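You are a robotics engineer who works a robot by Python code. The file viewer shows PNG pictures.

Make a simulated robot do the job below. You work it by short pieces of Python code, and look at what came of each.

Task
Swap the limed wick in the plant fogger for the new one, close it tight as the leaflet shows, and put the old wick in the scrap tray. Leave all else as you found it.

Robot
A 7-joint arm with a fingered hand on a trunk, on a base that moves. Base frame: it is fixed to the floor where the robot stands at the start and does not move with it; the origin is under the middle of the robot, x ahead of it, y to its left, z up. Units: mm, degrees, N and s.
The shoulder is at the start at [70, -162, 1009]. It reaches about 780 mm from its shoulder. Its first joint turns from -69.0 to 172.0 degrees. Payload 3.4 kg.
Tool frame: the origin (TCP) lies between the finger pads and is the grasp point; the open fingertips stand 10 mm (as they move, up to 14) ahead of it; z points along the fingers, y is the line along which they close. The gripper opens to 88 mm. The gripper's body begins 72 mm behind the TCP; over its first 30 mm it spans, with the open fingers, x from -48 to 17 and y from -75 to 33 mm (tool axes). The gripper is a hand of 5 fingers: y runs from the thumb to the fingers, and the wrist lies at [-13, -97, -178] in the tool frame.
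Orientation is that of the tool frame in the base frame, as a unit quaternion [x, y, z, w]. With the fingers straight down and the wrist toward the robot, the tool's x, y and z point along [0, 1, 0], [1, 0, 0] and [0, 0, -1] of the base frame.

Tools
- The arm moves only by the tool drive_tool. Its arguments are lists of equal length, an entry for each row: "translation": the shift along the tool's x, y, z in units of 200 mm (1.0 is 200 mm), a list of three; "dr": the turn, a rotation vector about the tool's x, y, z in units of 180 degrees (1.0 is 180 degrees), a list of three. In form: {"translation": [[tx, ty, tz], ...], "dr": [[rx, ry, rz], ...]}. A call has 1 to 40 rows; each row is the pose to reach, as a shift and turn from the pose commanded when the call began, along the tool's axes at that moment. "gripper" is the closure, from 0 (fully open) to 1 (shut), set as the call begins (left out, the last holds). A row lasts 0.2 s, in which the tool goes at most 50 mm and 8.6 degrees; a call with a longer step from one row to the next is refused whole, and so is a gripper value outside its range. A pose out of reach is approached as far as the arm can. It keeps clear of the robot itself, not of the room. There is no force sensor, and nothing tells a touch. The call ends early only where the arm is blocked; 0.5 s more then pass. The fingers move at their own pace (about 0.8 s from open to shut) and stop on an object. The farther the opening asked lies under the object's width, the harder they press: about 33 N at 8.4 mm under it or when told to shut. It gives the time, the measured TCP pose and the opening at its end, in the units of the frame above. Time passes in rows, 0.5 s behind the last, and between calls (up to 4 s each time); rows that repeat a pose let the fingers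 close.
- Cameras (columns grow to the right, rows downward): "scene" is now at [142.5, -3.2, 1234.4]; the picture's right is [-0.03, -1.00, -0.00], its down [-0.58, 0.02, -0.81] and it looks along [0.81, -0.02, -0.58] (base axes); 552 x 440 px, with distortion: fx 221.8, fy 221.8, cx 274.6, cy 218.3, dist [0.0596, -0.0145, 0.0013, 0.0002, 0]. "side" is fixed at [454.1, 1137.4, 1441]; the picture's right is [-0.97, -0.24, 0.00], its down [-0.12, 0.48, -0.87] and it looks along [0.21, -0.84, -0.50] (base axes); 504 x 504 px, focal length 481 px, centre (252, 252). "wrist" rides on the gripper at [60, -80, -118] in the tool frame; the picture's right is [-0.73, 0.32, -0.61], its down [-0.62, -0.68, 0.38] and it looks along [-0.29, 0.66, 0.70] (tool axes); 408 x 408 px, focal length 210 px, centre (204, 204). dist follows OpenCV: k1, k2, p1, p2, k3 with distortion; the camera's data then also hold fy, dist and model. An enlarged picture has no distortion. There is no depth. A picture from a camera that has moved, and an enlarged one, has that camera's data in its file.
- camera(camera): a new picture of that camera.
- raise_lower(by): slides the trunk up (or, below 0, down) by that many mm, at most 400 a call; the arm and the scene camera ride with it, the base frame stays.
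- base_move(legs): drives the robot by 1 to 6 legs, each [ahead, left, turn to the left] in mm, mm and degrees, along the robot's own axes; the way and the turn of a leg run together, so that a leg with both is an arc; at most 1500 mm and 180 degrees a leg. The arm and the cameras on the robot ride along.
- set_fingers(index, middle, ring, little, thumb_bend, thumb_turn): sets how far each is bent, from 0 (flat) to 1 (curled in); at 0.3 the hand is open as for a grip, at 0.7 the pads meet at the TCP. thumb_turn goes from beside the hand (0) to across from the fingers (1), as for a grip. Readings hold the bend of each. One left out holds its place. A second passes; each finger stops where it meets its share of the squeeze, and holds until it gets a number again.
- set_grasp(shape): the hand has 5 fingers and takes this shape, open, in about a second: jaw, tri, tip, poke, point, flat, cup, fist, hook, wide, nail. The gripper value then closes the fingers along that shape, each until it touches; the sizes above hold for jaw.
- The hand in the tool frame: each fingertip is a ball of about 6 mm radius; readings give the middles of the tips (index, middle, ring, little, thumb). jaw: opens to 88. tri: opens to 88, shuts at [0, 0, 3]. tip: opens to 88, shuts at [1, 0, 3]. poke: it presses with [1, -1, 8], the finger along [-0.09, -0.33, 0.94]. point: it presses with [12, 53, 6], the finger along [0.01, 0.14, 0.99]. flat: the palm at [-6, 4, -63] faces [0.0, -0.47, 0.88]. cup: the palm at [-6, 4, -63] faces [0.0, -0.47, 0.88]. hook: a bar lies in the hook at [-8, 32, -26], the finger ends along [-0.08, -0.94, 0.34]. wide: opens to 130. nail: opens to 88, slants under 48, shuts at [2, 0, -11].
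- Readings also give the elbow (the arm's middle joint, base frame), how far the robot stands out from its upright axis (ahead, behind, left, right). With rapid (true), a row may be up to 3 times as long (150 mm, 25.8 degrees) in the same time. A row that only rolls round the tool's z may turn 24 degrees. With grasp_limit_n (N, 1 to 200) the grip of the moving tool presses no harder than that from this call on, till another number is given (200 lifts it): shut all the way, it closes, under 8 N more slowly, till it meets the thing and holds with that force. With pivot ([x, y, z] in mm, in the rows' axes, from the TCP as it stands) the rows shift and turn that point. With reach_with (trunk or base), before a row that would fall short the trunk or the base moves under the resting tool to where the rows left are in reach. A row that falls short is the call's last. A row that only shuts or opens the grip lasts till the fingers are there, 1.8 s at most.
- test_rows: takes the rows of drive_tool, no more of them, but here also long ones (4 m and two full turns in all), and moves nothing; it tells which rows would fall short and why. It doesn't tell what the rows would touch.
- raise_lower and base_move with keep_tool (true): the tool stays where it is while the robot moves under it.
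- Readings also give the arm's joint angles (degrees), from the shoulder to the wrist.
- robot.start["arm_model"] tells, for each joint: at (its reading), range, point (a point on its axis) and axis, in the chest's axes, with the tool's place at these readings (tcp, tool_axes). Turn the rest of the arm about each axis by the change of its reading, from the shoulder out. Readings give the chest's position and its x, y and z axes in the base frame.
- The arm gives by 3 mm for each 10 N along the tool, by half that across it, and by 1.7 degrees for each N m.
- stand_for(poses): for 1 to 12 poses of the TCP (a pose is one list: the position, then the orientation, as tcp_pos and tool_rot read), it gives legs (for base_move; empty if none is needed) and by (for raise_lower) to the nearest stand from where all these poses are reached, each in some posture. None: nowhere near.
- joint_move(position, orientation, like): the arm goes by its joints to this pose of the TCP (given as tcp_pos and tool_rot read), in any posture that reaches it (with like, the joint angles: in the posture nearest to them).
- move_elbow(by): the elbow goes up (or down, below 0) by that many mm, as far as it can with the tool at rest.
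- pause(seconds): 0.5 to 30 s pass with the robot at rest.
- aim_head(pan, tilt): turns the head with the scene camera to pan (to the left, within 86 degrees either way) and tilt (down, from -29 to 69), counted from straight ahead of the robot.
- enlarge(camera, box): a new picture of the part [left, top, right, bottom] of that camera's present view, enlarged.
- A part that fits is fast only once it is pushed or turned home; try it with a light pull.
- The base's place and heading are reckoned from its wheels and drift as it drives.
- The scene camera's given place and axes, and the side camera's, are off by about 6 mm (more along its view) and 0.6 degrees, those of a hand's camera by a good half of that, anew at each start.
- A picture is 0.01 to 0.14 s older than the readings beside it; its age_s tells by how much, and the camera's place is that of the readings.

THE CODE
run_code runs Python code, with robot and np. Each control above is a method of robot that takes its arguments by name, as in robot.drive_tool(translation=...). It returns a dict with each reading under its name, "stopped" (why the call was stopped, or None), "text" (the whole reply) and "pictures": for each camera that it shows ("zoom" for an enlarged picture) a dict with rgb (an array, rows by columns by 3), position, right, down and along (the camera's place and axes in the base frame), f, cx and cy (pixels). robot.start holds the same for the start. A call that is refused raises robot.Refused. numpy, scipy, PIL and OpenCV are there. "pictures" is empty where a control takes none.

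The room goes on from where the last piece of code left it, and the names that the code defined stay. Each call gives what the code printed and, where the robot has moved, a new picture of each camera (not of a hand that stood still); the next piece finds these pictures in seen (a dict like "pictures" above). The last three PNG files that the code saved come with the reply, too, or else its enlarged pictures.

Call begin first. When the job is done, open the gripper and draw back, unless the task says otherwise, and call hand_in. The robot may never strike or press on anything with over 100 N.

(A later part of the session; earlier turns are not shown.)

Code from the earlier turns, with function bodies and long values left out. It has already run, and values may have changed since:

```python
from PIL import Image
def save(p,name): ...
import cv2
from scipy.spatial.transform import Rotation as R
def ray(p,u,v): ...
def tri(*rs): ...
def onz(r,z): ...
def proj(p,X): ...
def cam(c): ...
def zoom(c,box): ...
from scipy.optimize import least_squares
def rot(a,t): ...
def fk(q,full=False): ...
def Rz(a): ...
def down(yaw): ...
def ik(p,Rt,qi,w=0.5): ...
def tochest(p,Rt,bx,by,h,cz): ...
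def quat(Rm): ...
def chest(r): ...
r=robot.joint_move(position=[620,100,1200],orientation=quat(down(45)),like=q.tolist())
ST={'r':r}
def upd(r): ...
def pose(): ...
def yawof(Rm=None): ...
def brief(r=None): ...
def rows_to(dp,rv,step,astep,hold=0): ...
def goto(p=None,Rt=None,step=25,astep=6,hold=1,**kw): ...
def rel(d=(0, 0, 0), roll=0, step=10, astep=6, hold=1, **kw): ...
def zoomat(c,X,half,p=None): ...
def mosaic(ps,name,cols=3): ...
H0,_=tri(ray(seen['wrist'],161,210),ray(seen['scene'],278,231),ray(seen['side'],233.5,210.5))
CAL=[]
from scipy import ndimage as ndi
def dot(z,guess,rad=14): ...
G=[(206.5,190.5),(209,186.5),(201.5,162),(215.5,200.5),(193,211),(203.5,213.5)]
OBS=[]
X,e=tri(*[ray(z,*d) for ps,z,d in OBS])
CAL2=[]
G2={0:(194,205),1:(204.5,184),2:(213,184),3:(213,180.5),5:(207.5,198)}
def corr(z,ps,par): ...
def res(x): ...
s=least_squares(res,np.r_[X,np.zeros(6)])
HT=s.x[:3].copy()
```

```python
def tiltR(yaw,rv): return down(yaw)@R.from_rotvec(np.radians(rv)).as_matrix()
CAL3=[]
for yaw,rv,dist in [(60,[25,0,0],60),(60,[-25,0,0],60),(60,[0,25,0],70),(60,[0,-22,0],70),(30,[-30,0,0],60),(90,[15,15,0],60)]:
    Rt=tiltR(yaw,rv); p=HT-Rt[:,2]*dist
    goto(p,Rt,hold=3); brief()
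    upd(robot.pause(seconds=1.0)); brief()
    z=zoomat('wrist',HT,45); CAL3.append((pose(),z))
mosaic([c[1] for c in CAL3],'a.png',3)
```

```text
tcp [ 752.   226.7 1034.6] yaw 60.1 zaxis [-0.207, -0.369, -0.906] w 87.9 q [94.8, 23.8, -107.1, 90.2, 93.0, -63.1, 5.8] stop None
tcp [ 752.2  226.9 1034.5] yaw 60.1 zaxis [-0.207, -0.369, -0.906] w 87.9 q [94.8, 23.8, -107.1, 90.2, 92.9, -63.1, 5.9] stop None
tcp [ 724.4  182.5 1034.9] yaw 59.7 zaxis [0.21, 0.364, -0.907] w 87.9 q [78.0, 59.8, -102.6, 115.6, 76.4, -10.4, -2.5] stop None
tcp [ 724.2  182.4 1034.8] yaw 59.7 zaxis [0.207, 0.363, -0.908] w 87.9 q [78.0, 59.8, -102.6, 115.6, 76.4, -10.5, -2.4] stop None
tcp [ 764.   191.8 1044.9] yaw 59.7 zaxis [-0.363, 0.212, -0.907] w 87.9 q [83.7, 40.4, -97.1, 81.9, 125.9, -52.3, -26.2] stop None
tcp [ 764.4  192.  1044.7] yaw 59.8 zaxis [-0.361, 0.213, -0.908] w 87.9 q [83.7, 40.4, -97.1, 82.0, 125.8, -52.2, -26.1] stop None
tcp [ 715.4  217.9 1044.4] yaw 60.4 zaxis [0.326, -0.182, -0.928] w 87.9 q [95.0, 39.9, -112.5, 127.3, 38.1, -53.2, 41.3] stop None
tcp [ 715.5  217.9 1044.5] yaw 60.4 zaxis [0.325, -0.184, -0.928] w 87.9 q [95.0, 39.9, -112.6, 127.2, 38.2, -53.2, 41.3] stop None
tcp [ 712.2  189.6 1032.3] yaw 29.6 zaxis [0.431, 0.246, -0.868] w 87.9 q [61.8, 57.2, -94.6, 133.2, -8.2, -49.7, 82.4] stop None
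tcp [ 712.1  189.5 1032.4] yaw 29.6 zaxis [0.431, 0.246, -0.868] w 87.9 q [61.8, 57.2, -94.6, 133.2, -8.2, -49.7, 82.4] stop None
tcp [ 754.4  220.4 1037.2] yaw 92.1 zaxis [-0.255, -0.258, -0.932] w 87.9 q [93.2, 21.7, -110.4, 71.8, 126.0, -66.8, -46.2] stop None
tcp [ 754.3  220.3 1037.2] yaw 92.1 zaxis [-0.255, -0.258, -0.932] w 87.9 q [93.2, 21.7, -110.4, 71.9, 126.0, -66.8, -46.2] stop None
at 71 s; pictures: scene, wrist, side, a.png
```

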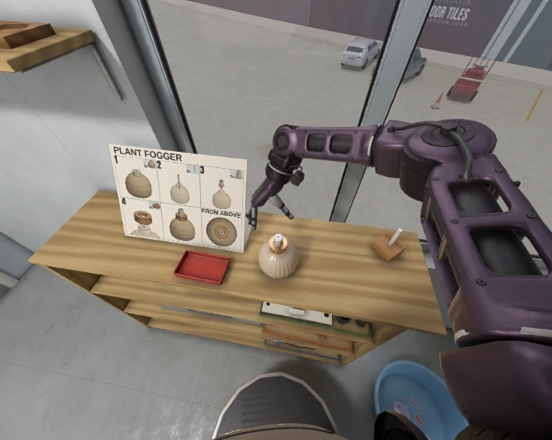

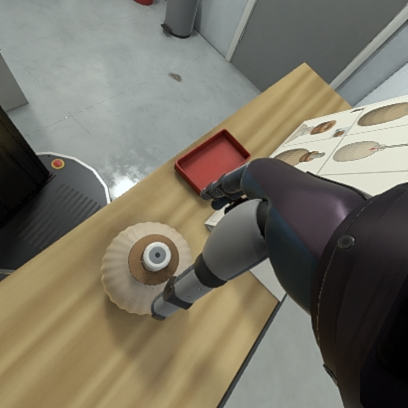

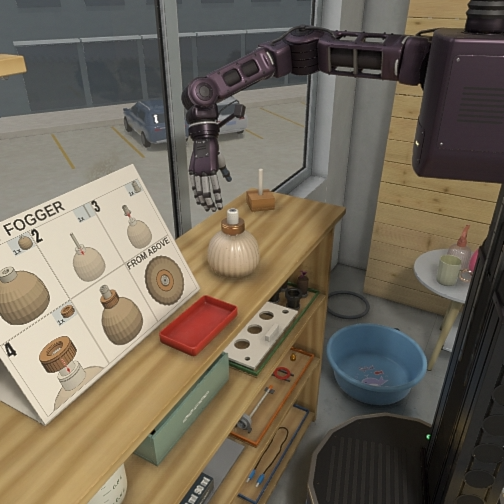

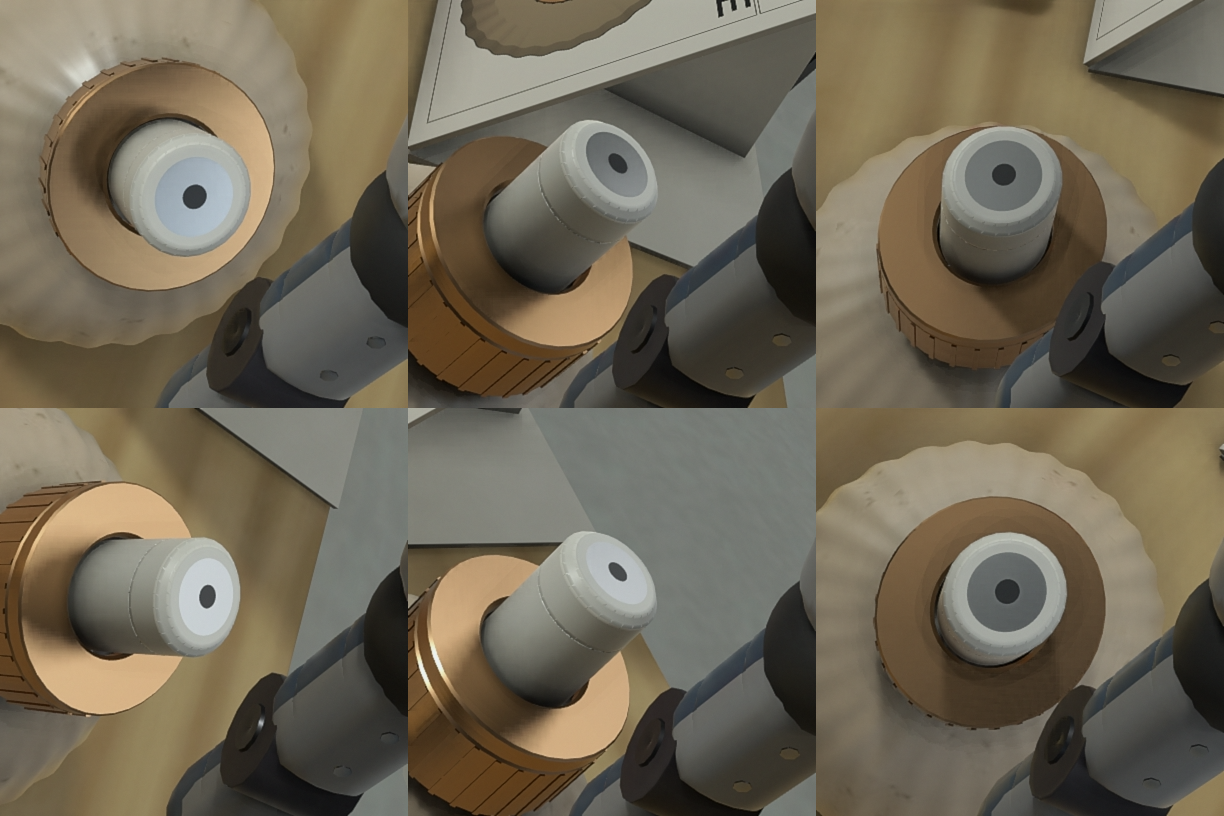

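```python
goto(HT+[0,0,60],down(60)); brief()
G3=[(194.5,196.5),(209.5,163),(188,174),(207,188),(209.5,163.5),(191.5,183.5)]
for (ps,z),g in zip(CAL3,G3):
    d=dot(z,g,16); print(g,np.round(d,1)); OBS.append((ps,z,d))
s=least_squares(res,np.r_[X,np.zeros(6)]);print(s.x); print((s.fun[:-6]*0.5).reshape(-1,2).T, np.std(s.fun[:-6]*0.5))
print(np.sqrt(np.diag(np.linalg.inv(s.jac.T@s.jac))))
CP=np.mean([ps[1].T@(z['position']-ps[0]) for ps,z,d in OBS],0)
CR=R.from_matrix([ps[1].T@np.array([z['right'],z['down'],z['along']]).T for ps,z,d in OBS]).mean().as_matrix()
def corr2(z,ps,par,w=1.0):
    p,Rm=ps; M=Rm@R.from_rotvec(np.radians(par[3:6])).as_matrix()@CR
    o=dict(z); o['position']=p+Rm@(CP+par[:3]); o['right'],o['down'],o['along']=M.T
    if w<1:
        c=corr(z,ps,par)
        for k in ('position','right','down','along'): o[k]=w*o[k]+(1-w)*c[k]
    return o
for w in (1,0.5):
    def res2(x):
        out=[]
        for ps,z,d in OBS:
            c=corr2(z,ps,x[3:],w); dist=np.linalg.norm(x[:3]-c['position'])
            out+=list((proj(c,x[:3])-d)*dist/c['f']/0.5)
        return np.r_[out,x[3:6]/3.5,x[6:9]/0.4]
    s2=least_squares(res2,np.r_[X,np.zeros(6)]);print(s2.x); print((s2.fun[:-6]*0.5).reshape(-1,2).T, np.std(s2.fun[:-6]*0.5))
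```

```text
tcp [ 739.4  204.5 1039.8] yaw 60.2 zaxis [0.001, 0.002, -1.0] w 87.9 q [103.2, 39.7, -123.6, 108.8, 84.1, -26.4, 11.7] stop None
(194.5, 196.5) [194.2 196.3]
(209.5, 163) [209.2 162.7]
(188, 174) [187.6 174.1]
(207, 188) [207.1 188.1]
(209.5, 163.5) [209.3 163.3]
(191.5, 183.5) [191.  183.1]
[738.65 204.82 988.16  -3.51  -4.27  -6.89  -0.08  -0.09  -0.22]
[[ 1.07  0.72 -0.41 -1.21  0.9  -0.45  0.44  0.73 -0.32  0.53 -0.44 -0.43
  -0.57 -0.05  0.77 -0.45 -0.69]
 [ 0.18 -1.55 -0.3   0.43  0.78 -0.79 -0.8   2.22 -0.1   0.15  0.31 -0.73
   0.83 -0.55 -0.12  0.22 -0.18]] 0.739715409999421
[0.23 0.25 0.51 0.78 0.75 1.1  0.16 0.18 0.22]
[738.73 205.11 988.46  -3.89  -3.11  -6.49  -0.2    0.32   0.51]
[[-0.31 -0.02  0.45  0.02 -0.12  0.21  0.92  0.06 -0.03 -0.29 -0.01 -1.68
   0.28  0.19 -0.17  0.42  0.25]
 [-0.24 -0.06  0.15 -1.09  0.75  0.44 -0.49  1.51 -0.71 -0.38 -0.19 -0.45
  -0.05  0.77 -0.16  0.19  0.05]] 0.5572266267332207
[738.69 204.97 988.31  -3.7   -3.7   -6.71  -0.14   0.12   0.14]
[[ 0.38  0.35  0.02 -0.59  0.39 -0.13  0.68  0.39 -0.18  0.12 -0.22 -1.05
  -0.14  0.07  0.3  -0.02 -0.22]
 [-0.03 -0.81 -0.07 -0.33  0.76 -0.17 -0.64  1.86 -0.4  -0.12  0.06 -0.59
   0.39  0.11 -0.14  0.21 -0.06]] 0.5071805972359554
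at 73 s; pictures: scene, wrist, side
```

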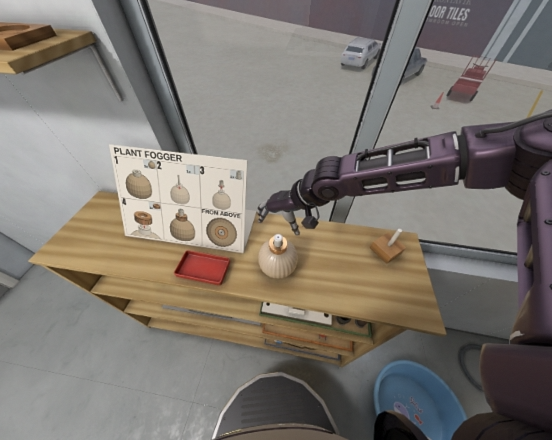

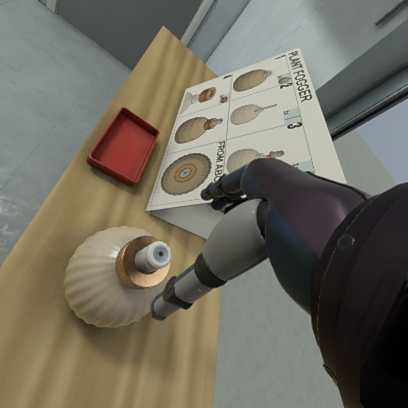

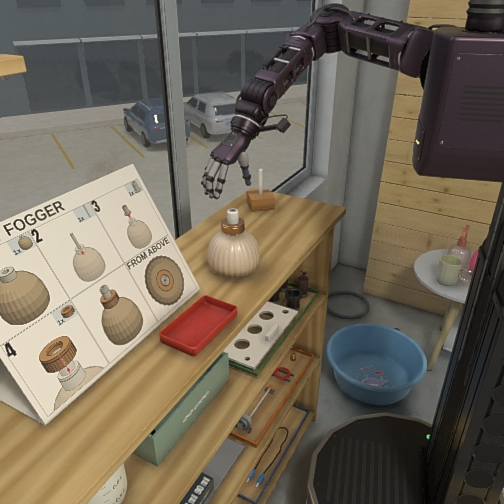

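```python
WP=s2.x[3:].copy(); HT=s2.x[:3].copy()
def W(z,ps=None): return corr2(z,ps or pose(),WP,0.5)
def circ(c,r,n=72,Rm=None):
    t=np.linspace(0,2*np.pi,n+1); P_=np.c_[r*np.cos(t),r*np.sin(t),0*t]
    if Rm is not None: P_=P_@Rm.T
    return P_+np.array(c)
def overlay(p,curves,scale=2,pts=()):
    im=cv2.resize(np.asarray(p['rgb']).astype(np.uint8),None,fx=scale,fy=scale,interpolation=cv2.INTER_CUBIC)
    cols=[(0,255,0),(255,0,0),(0,128,255),(255,0,255),(255,255,0),(0,255,255)]
    for k,c in enumerate(curves):
        uv=np.array([proj(p,x) for x in c]); uv=(uv+0.5)*scale-0.5
        cv2.polylines(im,[np.round(uv*8).astype(np.int32)],False,cols[k%6],1,cv2.LINE_AA,3)
    for x in pts:
        u,v=(proj(p,x)+0.5)*scale-0.5; cv2.drawMarker(im,(int(round(u)),int(round(v))),(255,0,0),cv2.MARKER_CROSS,12,1)
    return im
# collar top outer rim points from several views
def fitcirc(obs,x0,fix=None):
    def f(x):
        out=[]
        for c,uvs in obs:
            for uv in uvs:
                Q=onz(ray(c,*uv),x[2]); out.append(np.hypot(*(Q[:2]-x[:2]))-x[3])
        if fix:
            for i,v in fix.items(): out.append((x[i]-v)*20)
        return out
    s=least_squares(f,x0); return s.x,np.std(s.fun)
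V=[W(z,ps) for ps,z in CAL3]
print(fitcirc([(V[0],[(274,170),(150,290),(49,190),(175,62)]),(V[2],[(291,225),(176,339),(63,238)]),(V[3],[(21,190),(95,307),(110,75)]),(V[5],[(289,195),(60,205),(178,89),(172,318)])],[738,205,958,26]))
cs=[circ([*HT[:2],960],25.5),circ([*HT[:2],940],26),circ([*HT[:2],960],13.5),circ([*HT[:2],985],12.5)]
mosaic([overlay(V[k],cs,1.5) for k in (1,2,3,4)],'a.png',2)
```

```text
(array([739.04, 204.85, 960.56,  25.66]), np.float64(0.386592824663407))
at 73 s; pictures: a.png
```

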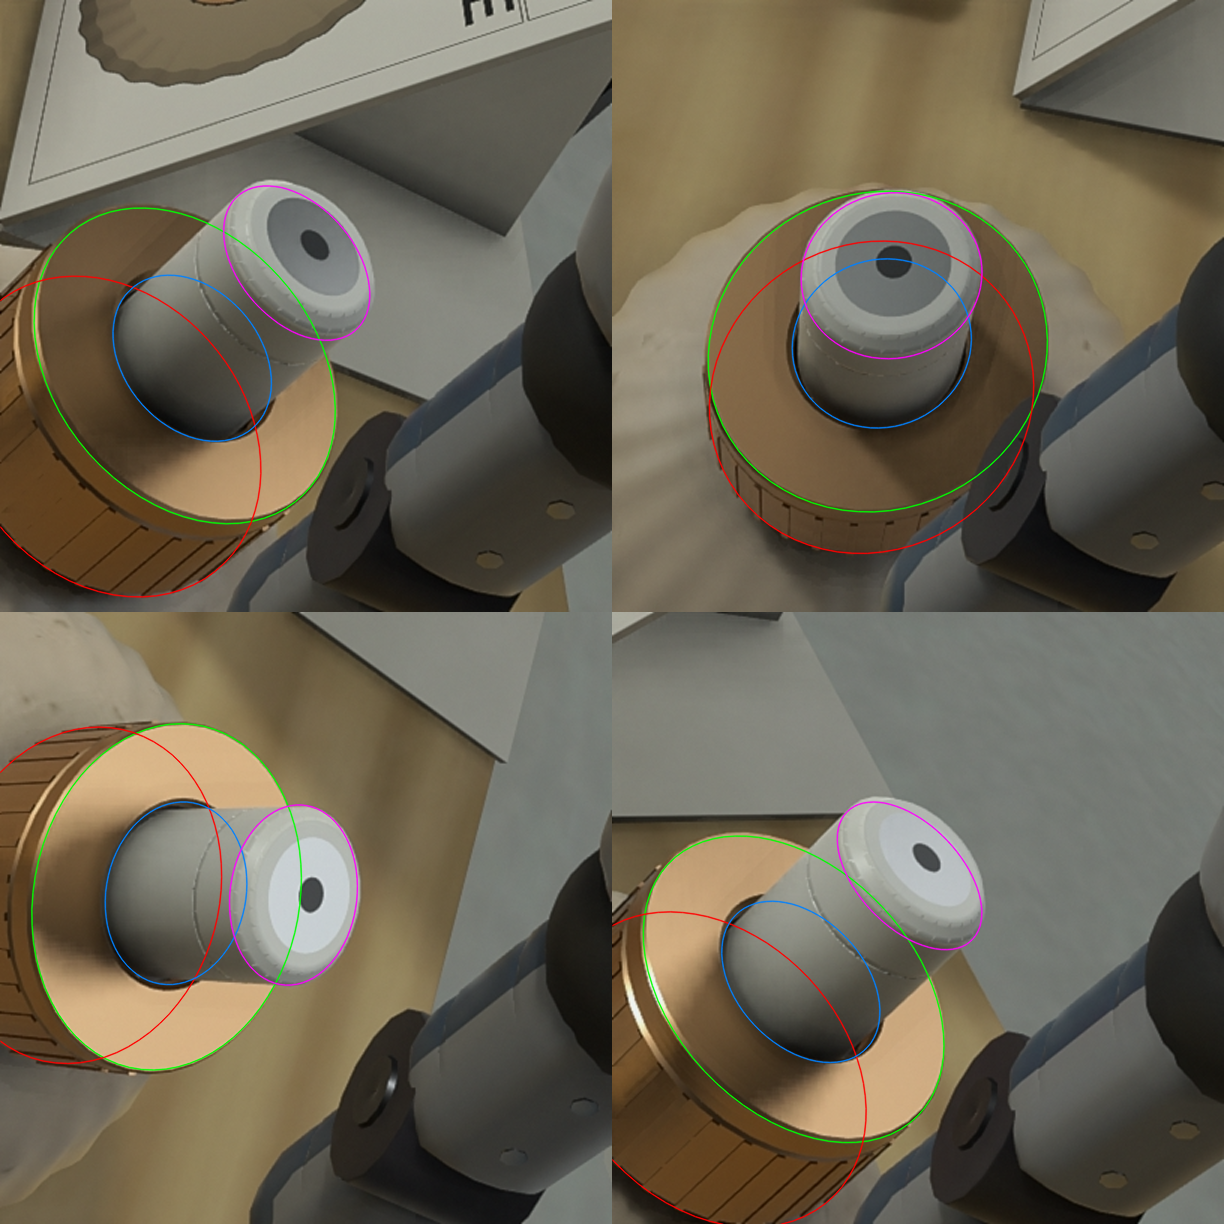

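```python
r=upd(robot.set_grasp(shape='tri')); print(r['fingertips'],r['bend'])
AXY=np.array([738.9,204.9])
def grip(g,n=3,**kw):
    r=upd(robot.drive_tool(translation=[[0,0,0]]*n,dr=[[0,0,0]]*n,gripper=float(g),**kw)); return r
goto([*AXY,1030],down(20)); brief()
r=grip(1-52/88); print(r['width'],r['fingertips'],r['bend'])
r=grip(1-25/88); print(r['width'],r['fingertips'],r['bend'])
r=grip(1-12/88); print(r['width'],r['fingertips'],r['bend'])
r=grip(0.1); print(r['width'],r['fingertips'],r['bend'])
def at(c,off,Rt):  # TCP so that tool point off lies at c
    return np.array(c,float)-Rt@np.array(off,float)
goto(at([*AXY,975],[-1,0,0],down(20)),down(20),step=15); brief()
goto(at([*AXY,953],[-1,0,0],down(20)),down(20),step=8,hold=2); brief()
SB=[193,200,273,290]
B0=zoom('side',SB)
mosaic([B0,zoomat('wrist',[*AXY,950],70)],'a.png')
```

```text
[[7.8, 48.3, 2.0], [-8.0, 49.7, 2.9], [-20.9, -5.9, -43.7], [-30.4, -7.8, -48.5], [1.0, -50.2, 0.4]] [0.31, 0.3, 0.94, 0.93, 0.3, 0.97]
tcp [ 738.9  205.7 1030. ] yaw 19.5 zaxis [-0.003, 0.007, -1.0] w 86.2 q [93.9, 38.5, -112.2, 119.4, 44.1, -58.5, 79.4] stop None
51.7 [[7.6, 30.6, 3.9], [-6.4, 31.2, 2.6], [-21.5, -5.6, -47.4], [-31.5, -7.2, -51.4], [-0.6, -31.5, 2.8]] [0.47, 0.47, 0.95, 0.96, 0.47, 1.0]
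25.6 [[7.6, 17.6, 2.7], [-6.9, 18.3, 3.0], [-21.2, -6.3, -46.1], [-30.4, -7.5, -51.2], [0.3, -19.2, 1.9]] [0.59, 0.59, 0.95, 0.96, 0.58, 1.0]
11.1 [[6.7, 11.8, 3.2], [-7.0, 11.7, 3.5], [-21.5, -6.1, -47.6], [-31.1, -7.7, -52.5], [0.4, -12.1, 2.9]] [0.65, 0.65, 0.95, 0.96, 0.65, 1.0]
79.3 [[7.0, 44.6, 2.7], [-7.5, 44.6, 2.8], [-21.5, -6.1, -47.6], [-31.1, -7.7, -52.5], [0.0, -45.7, 3.7]] [0.34, 0.34, 0.95, 0.96, 0.33, 0.98]
tcp [737.1 205.2 974.3] yaw 20.2 zaxis [0.004, -0.005, -1.0] w 79.3 q [85.6, 36.7, -114.2, 115.0, 34.2, -56.0, 82.1] stop None
tcp [739.  206.5 953.9] yaw 20.2 zaxis [0.004, -0.005, -1.0] w 79.3 q [82.4, 35.9, -114.2, 112.5, 31.2, -54.8, 82.6] stop None
at 84 s; pictures: scene, wrist, side, a.png
```

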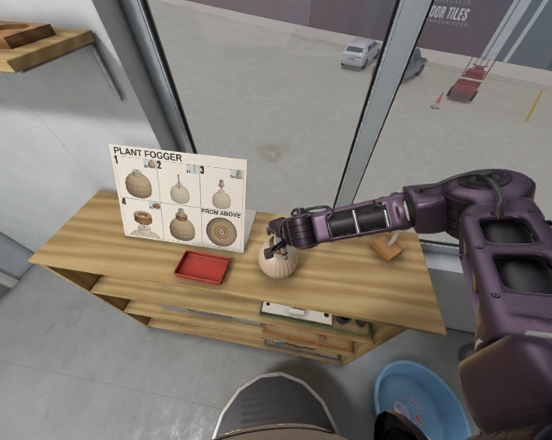

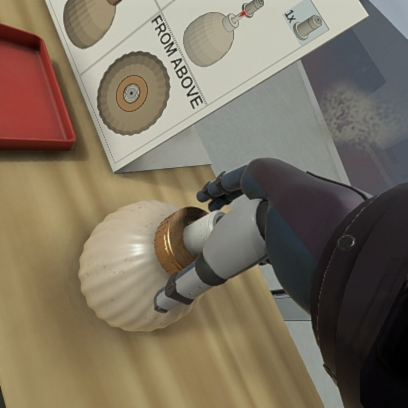

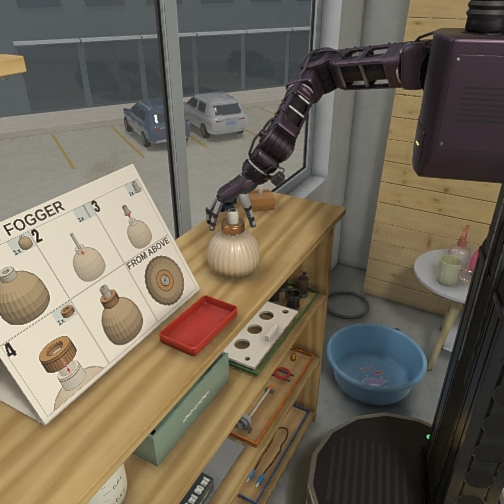

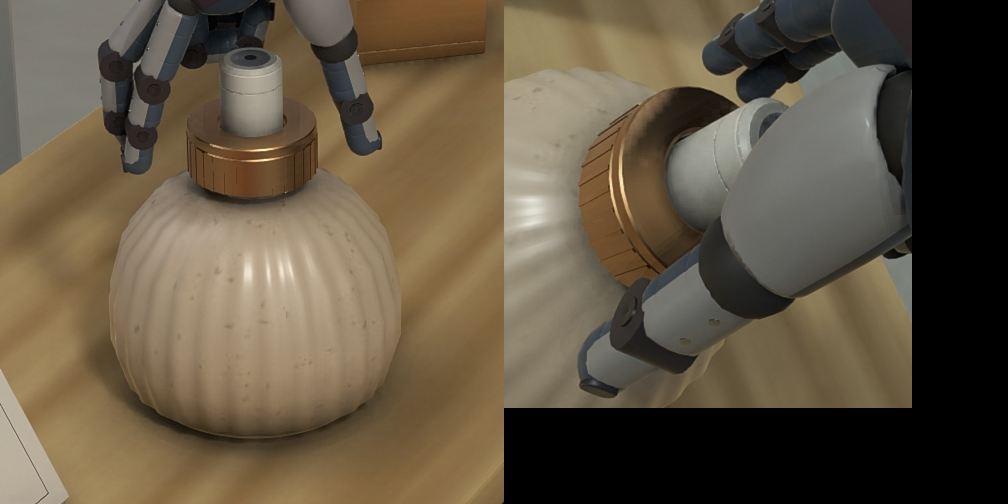

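```python
def fine(p,Rt,tol=0.6,n=3,**kw):
    for i in range(n):
        p0,R0_=pose()
        if np.linalg.norm(p0-p)<tol and np.degrees(R.from_matrix(R0_.T@Rt).magnitude())<0.5: break
        goto(p,Rt,hold=2,**kw)
fine(np.array([*AXY,953]),down(20)); brief()
r=grip(1-62/88,2); 
r=grip(1,4,grasp_limit_n=25); brief(); print(r['fingertips'])
B1=zoom('side',SB)
rel(roll=20,astep=3,hold=2); brief(); print(ST['r']['fingertips'])
B2=zoom('side',SB)
mosaic([B0,B1,B2],'a.png')
```

```text
tcp [738.8 206.4 952.7] yaw 20.2 zaxis [0.003, -0.002, -1.0] w 79.3 q [82.2, 36.1, -114.1, 112.6, 31.1, -54.8, 82.6] stop None
tcp [738.7 206.6 952.6] yaw 20.1 zaxis [0.0, -0.003, -1.0] w 38.3 q [82.2, 36.1, -114.1, 112.6, 31.2, -54.8, 82.6] stop None
[[7.5, 27.3, 3.3], [-8.2, 27.3, 3.5], [-21.0, -6.0, -51.3], [-30.5, -7.1, -56.1], [0.7, -27.9, 3.1]]
tcp [738.2 206.1 954.1] yaw 39.8 zaxis [-0.003, 0.004, -1.0] w 39.0 q [88.4, 37.3, -121.4, 108.9, 38.9, -34.7, 62.8] stop None
[[7.5, 27.3, 3.3], [-7.8, 26.6, 2.9], [-20.6, -3.2, -54.6], [-31.4, -4.3, -59.9], [0.8, -30.3, 3.0]]
at 92 s; pictures: scene, wrist, side, a.png
```

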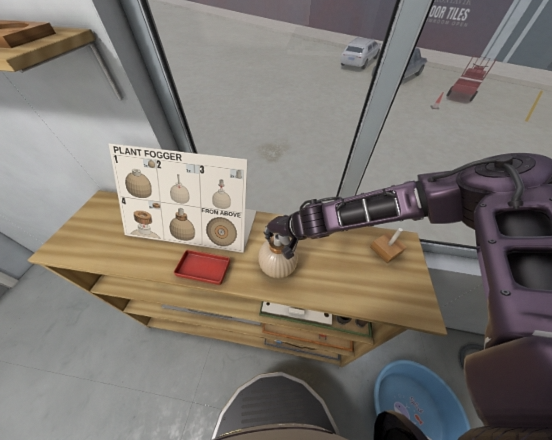

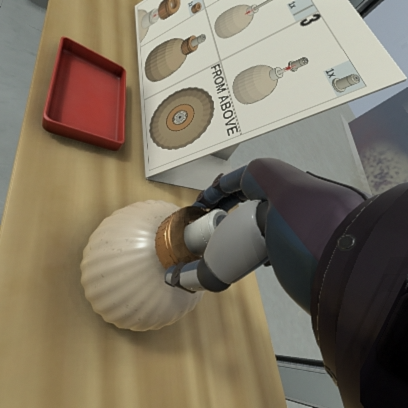

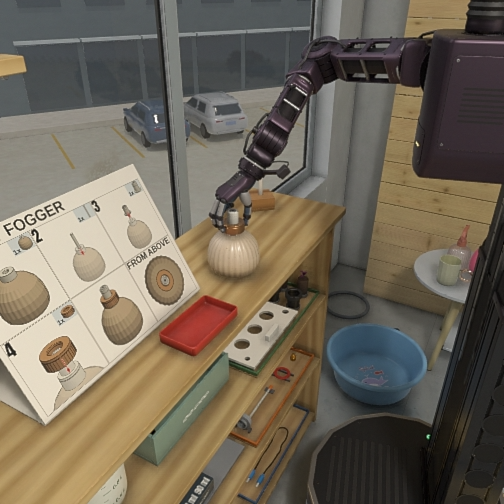

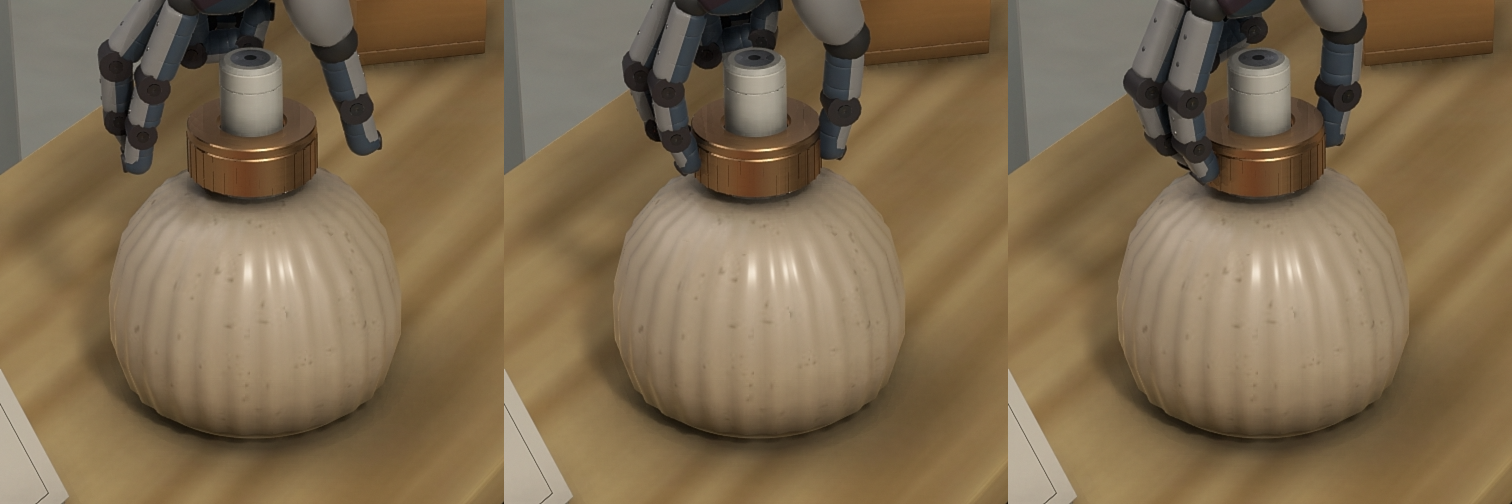

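```python
SN=[208,200,258,250]
Z=[zoom('side',SN)]
for k in range(3):
    rel(roll=28,astep=4,hold=1); brief(); print(ST['r']['fingertips'])
    Z.append(zoom('side',SN))
mosaic(Z,'a.png',2)
B3=zoom('side',SB); mosaic([B0,B3],'b.png')
```

```text
tcp [737.1 205.8 953.9] yaw 67.6 zaxis [-0.002, 0.0, -1.0] w 39.0 q [72.4, 41.6, -97.2, 98.9, 80.2, -37.2, -10.8] stop None
[[7.5, 27.3, 3.3], [-6.6, 26.8, 3.0], [-20.6, -3.2, -54.6], [-31.4, -4.3, -59.9], [0.2, -28.3, 1.5]]
tcp [736.8 205.7 954. ] yaw 95.7 zaxis [-0.006, -0.002, -1.0] w 39.5 q [71.0, 36.3, -92.0, 85.1, 107.7, -52.4, -58.9] stop None
[[7.5, 27.3, 3.3], [-6.6, 26.8, 3.0], [-20.6, -3.2, -54.6], [-31.4, -4.3, -59.9], [-0.2, -29.8, 2.9]]
tcp [737.6 204.9 954.2] yaw 123.8 zaxis [-0.006, 0.005, -1.0] w 38.2 q [72.1, 27.6, -91.1, 70.0, 116.7, -72.4, -90.3] stop None
[[8.3, 26.9, 4.0], [-6.6, 26.8, 3.0], [-20.6, -3.2, -54.6], [-31.4, -4.3, -59.9], [-0.2, -29.8, 2.9]]
at 98 s; pictures: scene, wrist, side, a.png, b.png
```

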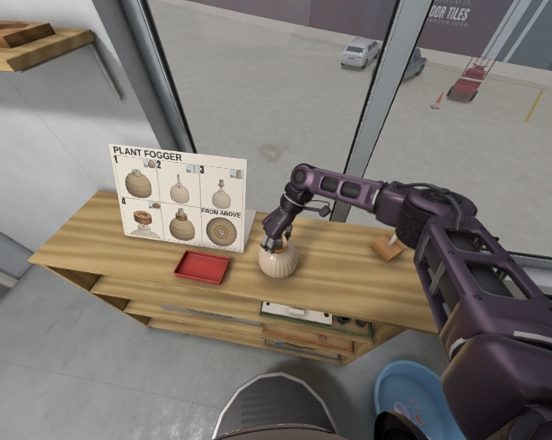

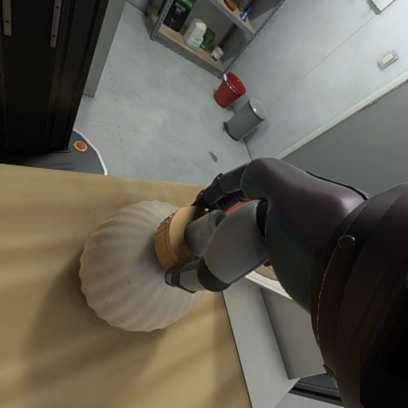

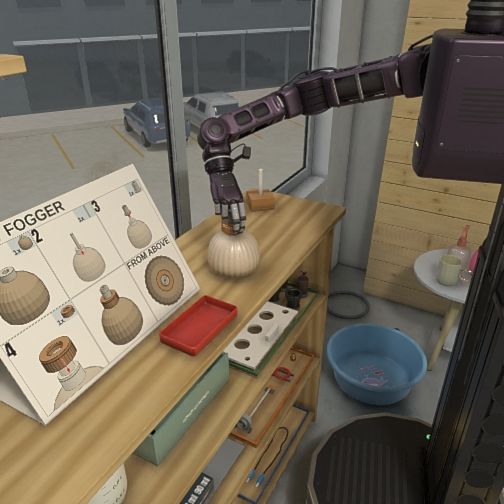

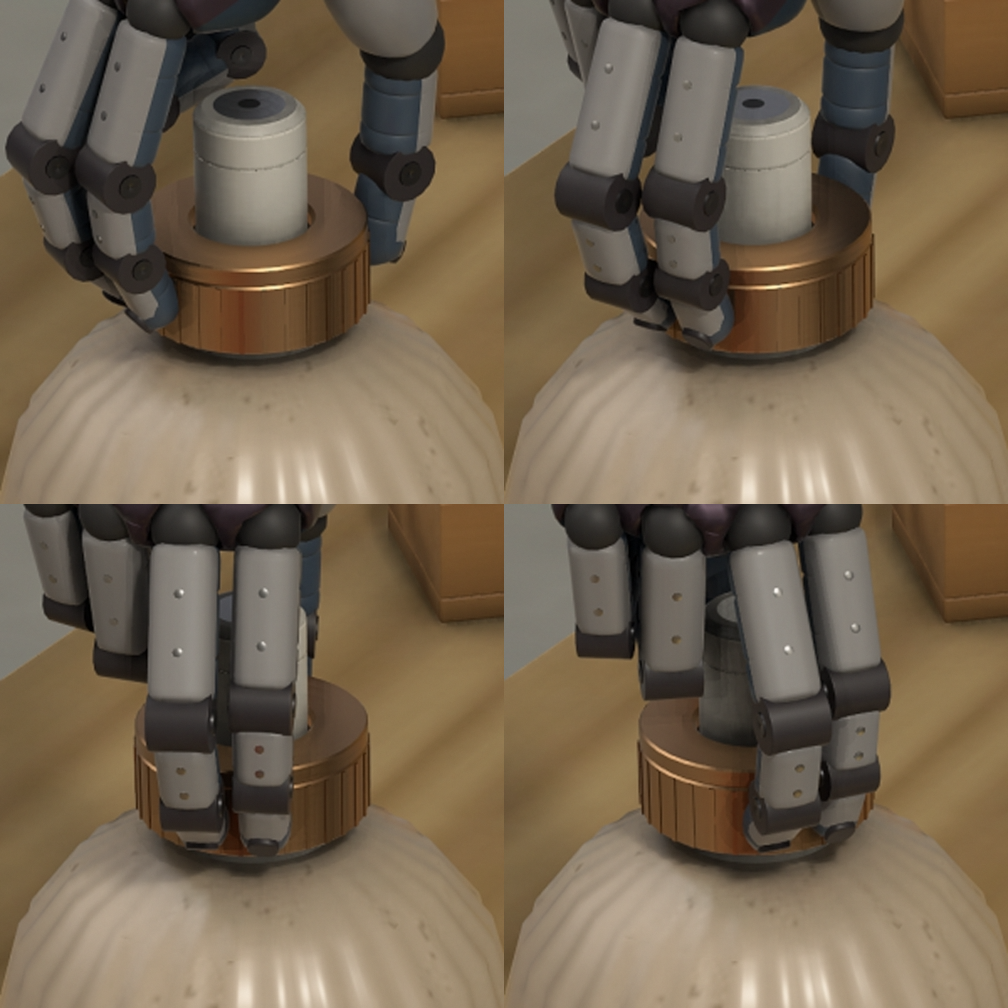

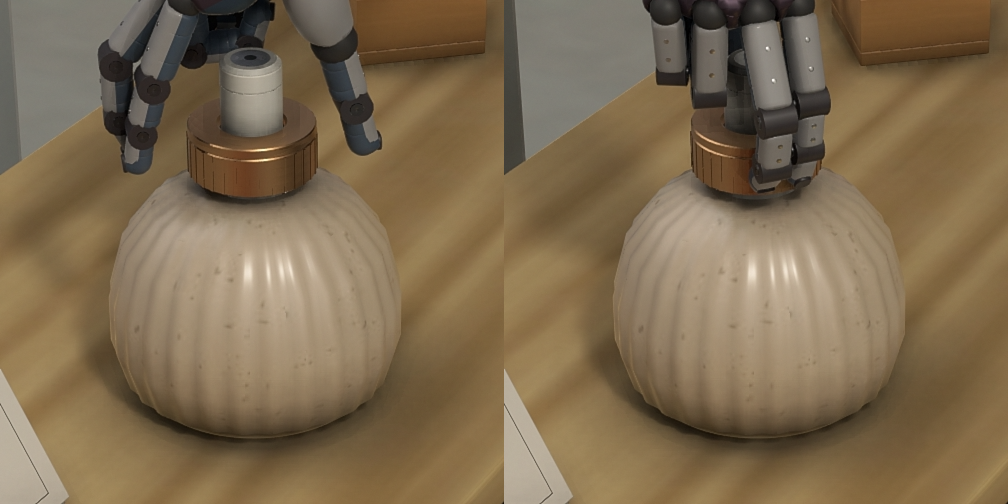

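```python
def regrip_back(z,yaw=15):
    grip(1-68/88,3)
    goto([*AXY,z],down(yaw),astep=8,hold=2)
    fine(np.array([*AXY,z]),down(yaw),n=1); brief()
regrip_back(954,20)
B4=zoom('side',SB)
def prof(p,u0=245,u1=262,v0=120,v1=215):
    g=np.asarray(p['rgb']).astype(float)[v0:v1,u0:u1].mean((1,2)); return g
def hl(p):
    g=prof(p); k=np.argmax(g[20:55])+20; w=np.clip(g[k-3:k+4]-g[k-3:k+4].min(),0,None); return 120+(np.arange(k-3,k+4)*w).sum()/w.sum()
print(hl(B0),hl(B4),B0['f'],np.linalg.norm(B0['position']-HT))
mosaic([B0,B4],'b.png')
```

```text
tcp [738.2 203.4 954.9] yaw 19.8 zaxis [-0.002, -0.003, -1.0] w 66.7 q [64.4, 39.5, -90.8, 112.5, 31.6, -63.6, 65.5] stop None
149.61968454258675 158.26205077010837 2694.6 1074.87252266517
at 104 s; pictures: scene, wrist, side, b.png
```

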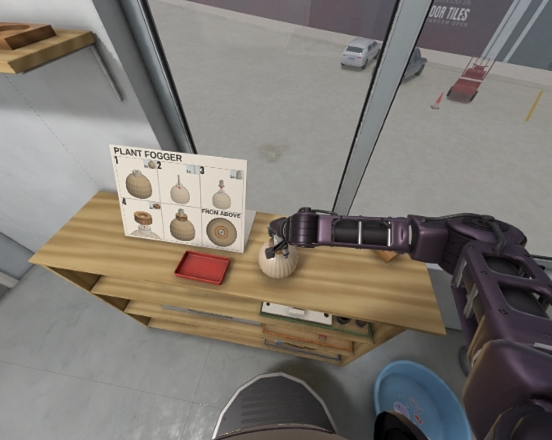

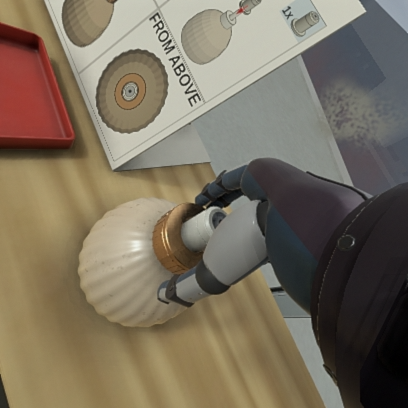

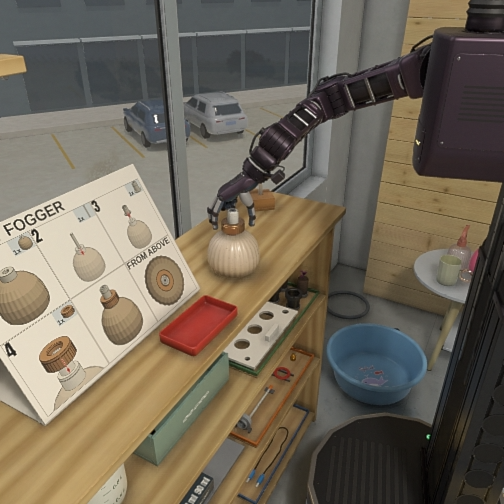

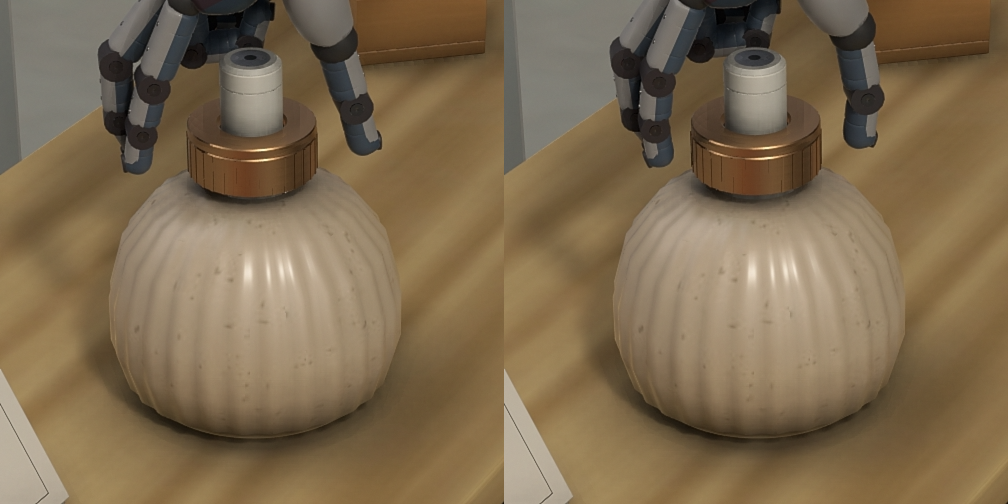

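```python
def shift(a,b,box,mx=14):
    A=cv2.resize(np.asarray(a['rgb']).astype(np.float32).mean(2),None,fx=4,fy=4,interpolation=cv2.INTER_CUBIC)
    B=cv2.resize(np.asarray(b['rgb']).astype(np.float32).mean(2),None,fx=4,fy=4,interpolation=cv2.INTER_CUBIC)
    l,t,r_,b_=[4*x for x in box]; m=4*mx
    res_=cv2.matchTemplate(B[t-m:b_+m,l-m:r_+m],A[t:b_,l:r_],cv2.TM_CCOEFF_NORMED)
    _,v,_,loc=cv2.minMaxLoc(res_); return (loc[0]-m)/4,(loc[1]-m)/4,round(v,2)
def rise(b):
    s_=shift(B0,b,(215,138,295,168),20); return s_, round(-s_[1]/2.47/0.89,2), 'body',shift(B0,b,(200,300,300,400),8)
print(rise(B4))
TURN=104
def stroke(z,a0=15,a1=125):
    global TURN
    grip(1,3,grasp_limit_n=25); y0=yawof()
    rel(d=(0,0,0.8*np.sign(a1-a0)),roll=a1-a0,astep=5,hold=1); brief(); TURN+=yawof()-y0
BS=[B0,B4]
for k in range(2):
    stroke(0,20,125)
    regrip_back(954.5+0.8*(k+1),20)
    b=zoom('side',SB);BS.append(b);print(TURN,rise(b))
mosaic(BS,'b.png',2)
```

```text
((0.0, -2.0, 0.99), 0.91, 'body', (0.0, 0.0, 1.0))
tcp [740.7 205.9 957.7] yaw 125.2 zaxis [-0.002, -0.001, -1.0] w 37.1 q [73.3, 26.8, -92.8, 69.0, 117.9, -72.8, -91.8] stop None
tcp [737.5 203.9 954.2] yaw 20.1 zaxis [-0.003, 0.007, -1.0] w 68.4 q [66.3, 39.8, -93.4, 112.9, 31.6, -62.0, 67.5] stop None
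209.12235769470016 ((0.0, -4.0, 0.99), 1.82, 'body', (0.25, 0.0, 1.0))
tcp [737.9 202.  955.3] yaw 125.3 zaxis [-0.003, 0.003, -1.0] w 37.4 q [75.0, 27.3, -96.5, 69.7, 120.9, -70.7, -93.2] stop None
tcp [738.2 205.8 955.1] yaw 20.1 zaxis [-0.001, -0.002, -1.0] w 67.2 q [70.9, 39.0, -98.7, 113.0, 32.1, -61.1, 71.0] stop None
314.19391667565753 ((0.0, -6.0, 0.99), 2.73, 'body', (0.5, 0.0, 1.0))
at 131 s; pictures: scene, wrist, side, b.png
```

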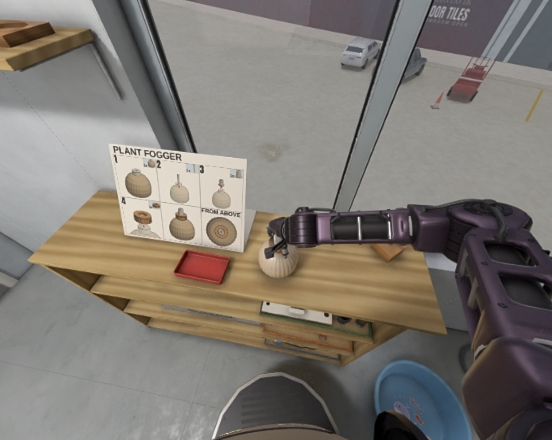

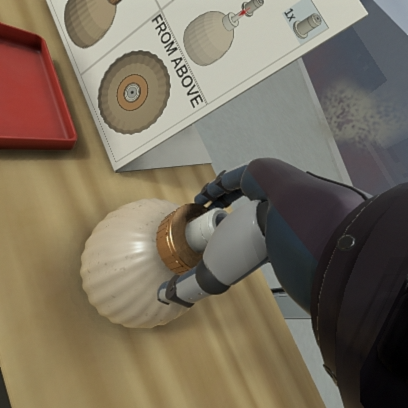

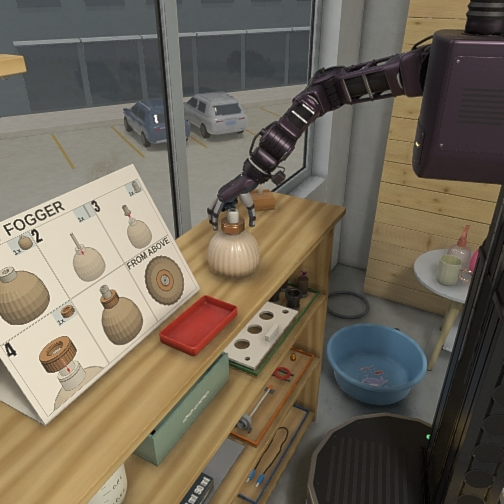

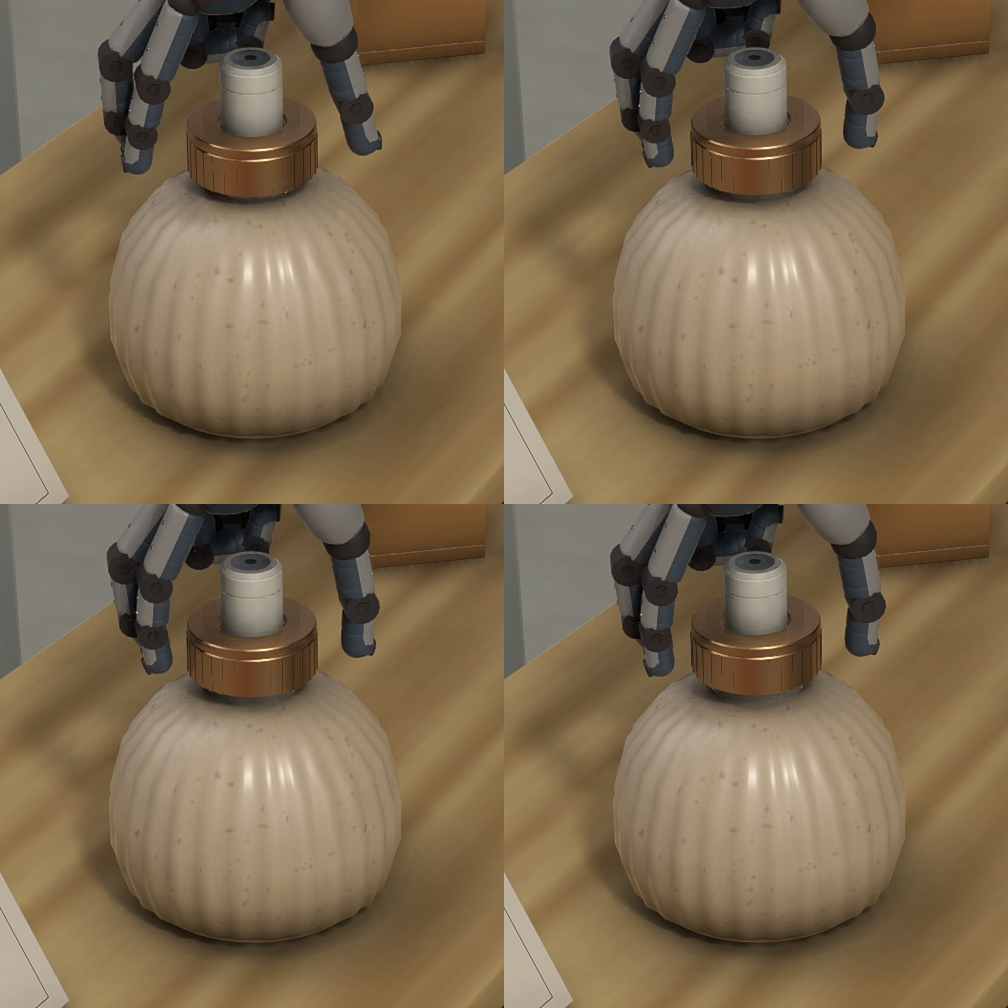

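```python
last=2.73
for k in range(3):
    stroke(0,20,125)
    bb=zoom('side',SB)
    regrip_back(953.5+last+0.9,20)
    b=zoom('side',SB);BS.append(b);rr=rise(b);print(TURN,rr)
    d=rr[1]-last; last=rr[1]
    if d<0.7 or d>1.2: break
mosaic([B0,bb,b],'b.png',3)
```

```text
tcp [738.9 205.4 955.3] yaw 125.0 zaxis [-0.001, -0.004, -1.0] w 37.6 q [76.3, 26.8, -98.8, 69.8, 122.2, -69.5, -93.0] stop None
tcp [739.2 206.  958. ] yaw 20.1 zaxis [-0.004, -0.002, -1.0] w 68.2 q [73.9, 38.6, -101.8, 113.1, 32.8, -60.1, 73.1] stop None
419.0128948385464 ((0.5, -7.75, 0.98), 3.53, 'body', (1.5, 0.25, 1.0))
tcp [738.6 204.7 959.4] yaw 124.9 zaxis [-0.004, 0.007, -1.0] w 36.1 q [78.6, 26.6, -102.5, 69.5, 126.3, -68.3, -94.6] stop None
tcp [738.4 205.1 958.5] yaw 20.0 zaxis [0.004, -0.001, -1.0] w 66.5 q [78.7, 38.7, -105.2, 114.9, 34.4, -59.7, 75.9] stop None
523.8164071828446 ((0.25, -9.75, 0.98), 4.44, 'body', (1.5, 0.25, 1.0))
tcp [738.3 206.6 959.7] yaw 124.9 zaxis [0.003, -0.003, -1.0] w 36.4 q [81.1, 27.5, -103.1, 72.5, 126.5, -67.9, -92.3] stop None
tcp [740.1 206.2 959.2] yaw 19.8 zaxis [0.003, -0.002, -1.0] w 68.7 q [80.1, 38.4, -105.8, 115.2, 35.3, -60.0, 76.1] stop None
628.9385919761384 ((0.25, -11.75, 0.98), 5.35, 'body', (1.5, 0.25, 1.0))
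at 169 s; pictures: scene, wrist, side, b.png
```

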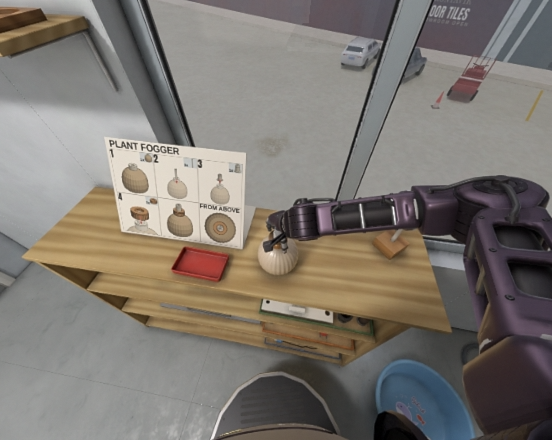

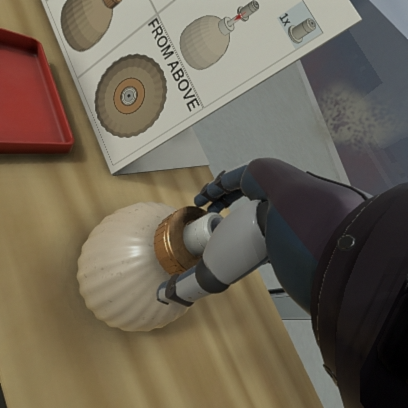

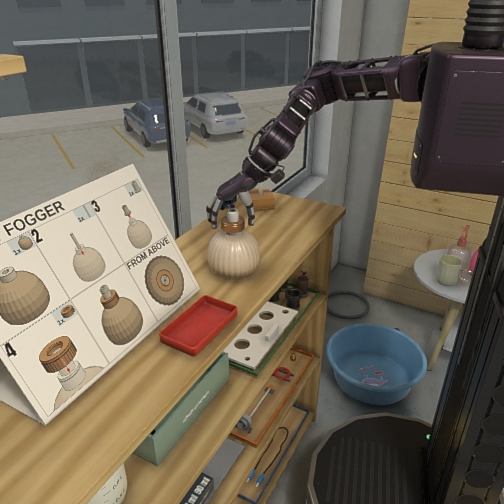

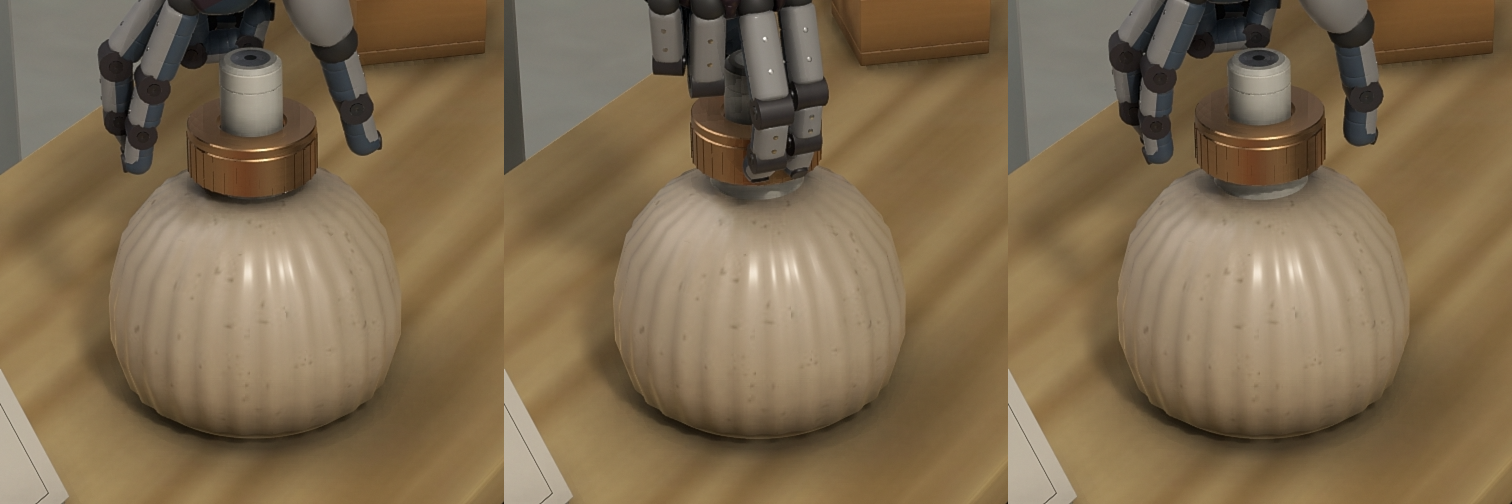

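```python
for k in range(3):
    stroke(0,20,125)
    bb=zoom('side',SB)
    regrip_back(953.5+last+0.9,20)
    b=zoom('side',SB);BS.append(b);rr=rise(b);print(TURN,rr)
    d=rr[1]-last; last=rr[1]
    if d<0.7 or d>1.2: break
mosaic([B0,bb,b],'b.png',3)
```

```text
tcp [737.  203.4 959.2] yaw 125.0 zaxis [-0.002, -0.001, -1.0] w 36.3 q [80.8, 27.8, -101.7, 72.3, 126.0, -69.3, -92.2] stop None
tcp [739.3 206.  958.9] yaw 20.2 zaxis [-0.0, 0.003, -1.0] w 67.8 q [80.4, 39.1, -105.4, 115.7, 36.2, -59.5, 75.3] stop None
734.1701083150824 ((1.0, -15.0, 0.99), 6.82, 'body', (7.25, -1.25, 0.99))
at 182 s; pictures: scene, wrist, side, b.png
```

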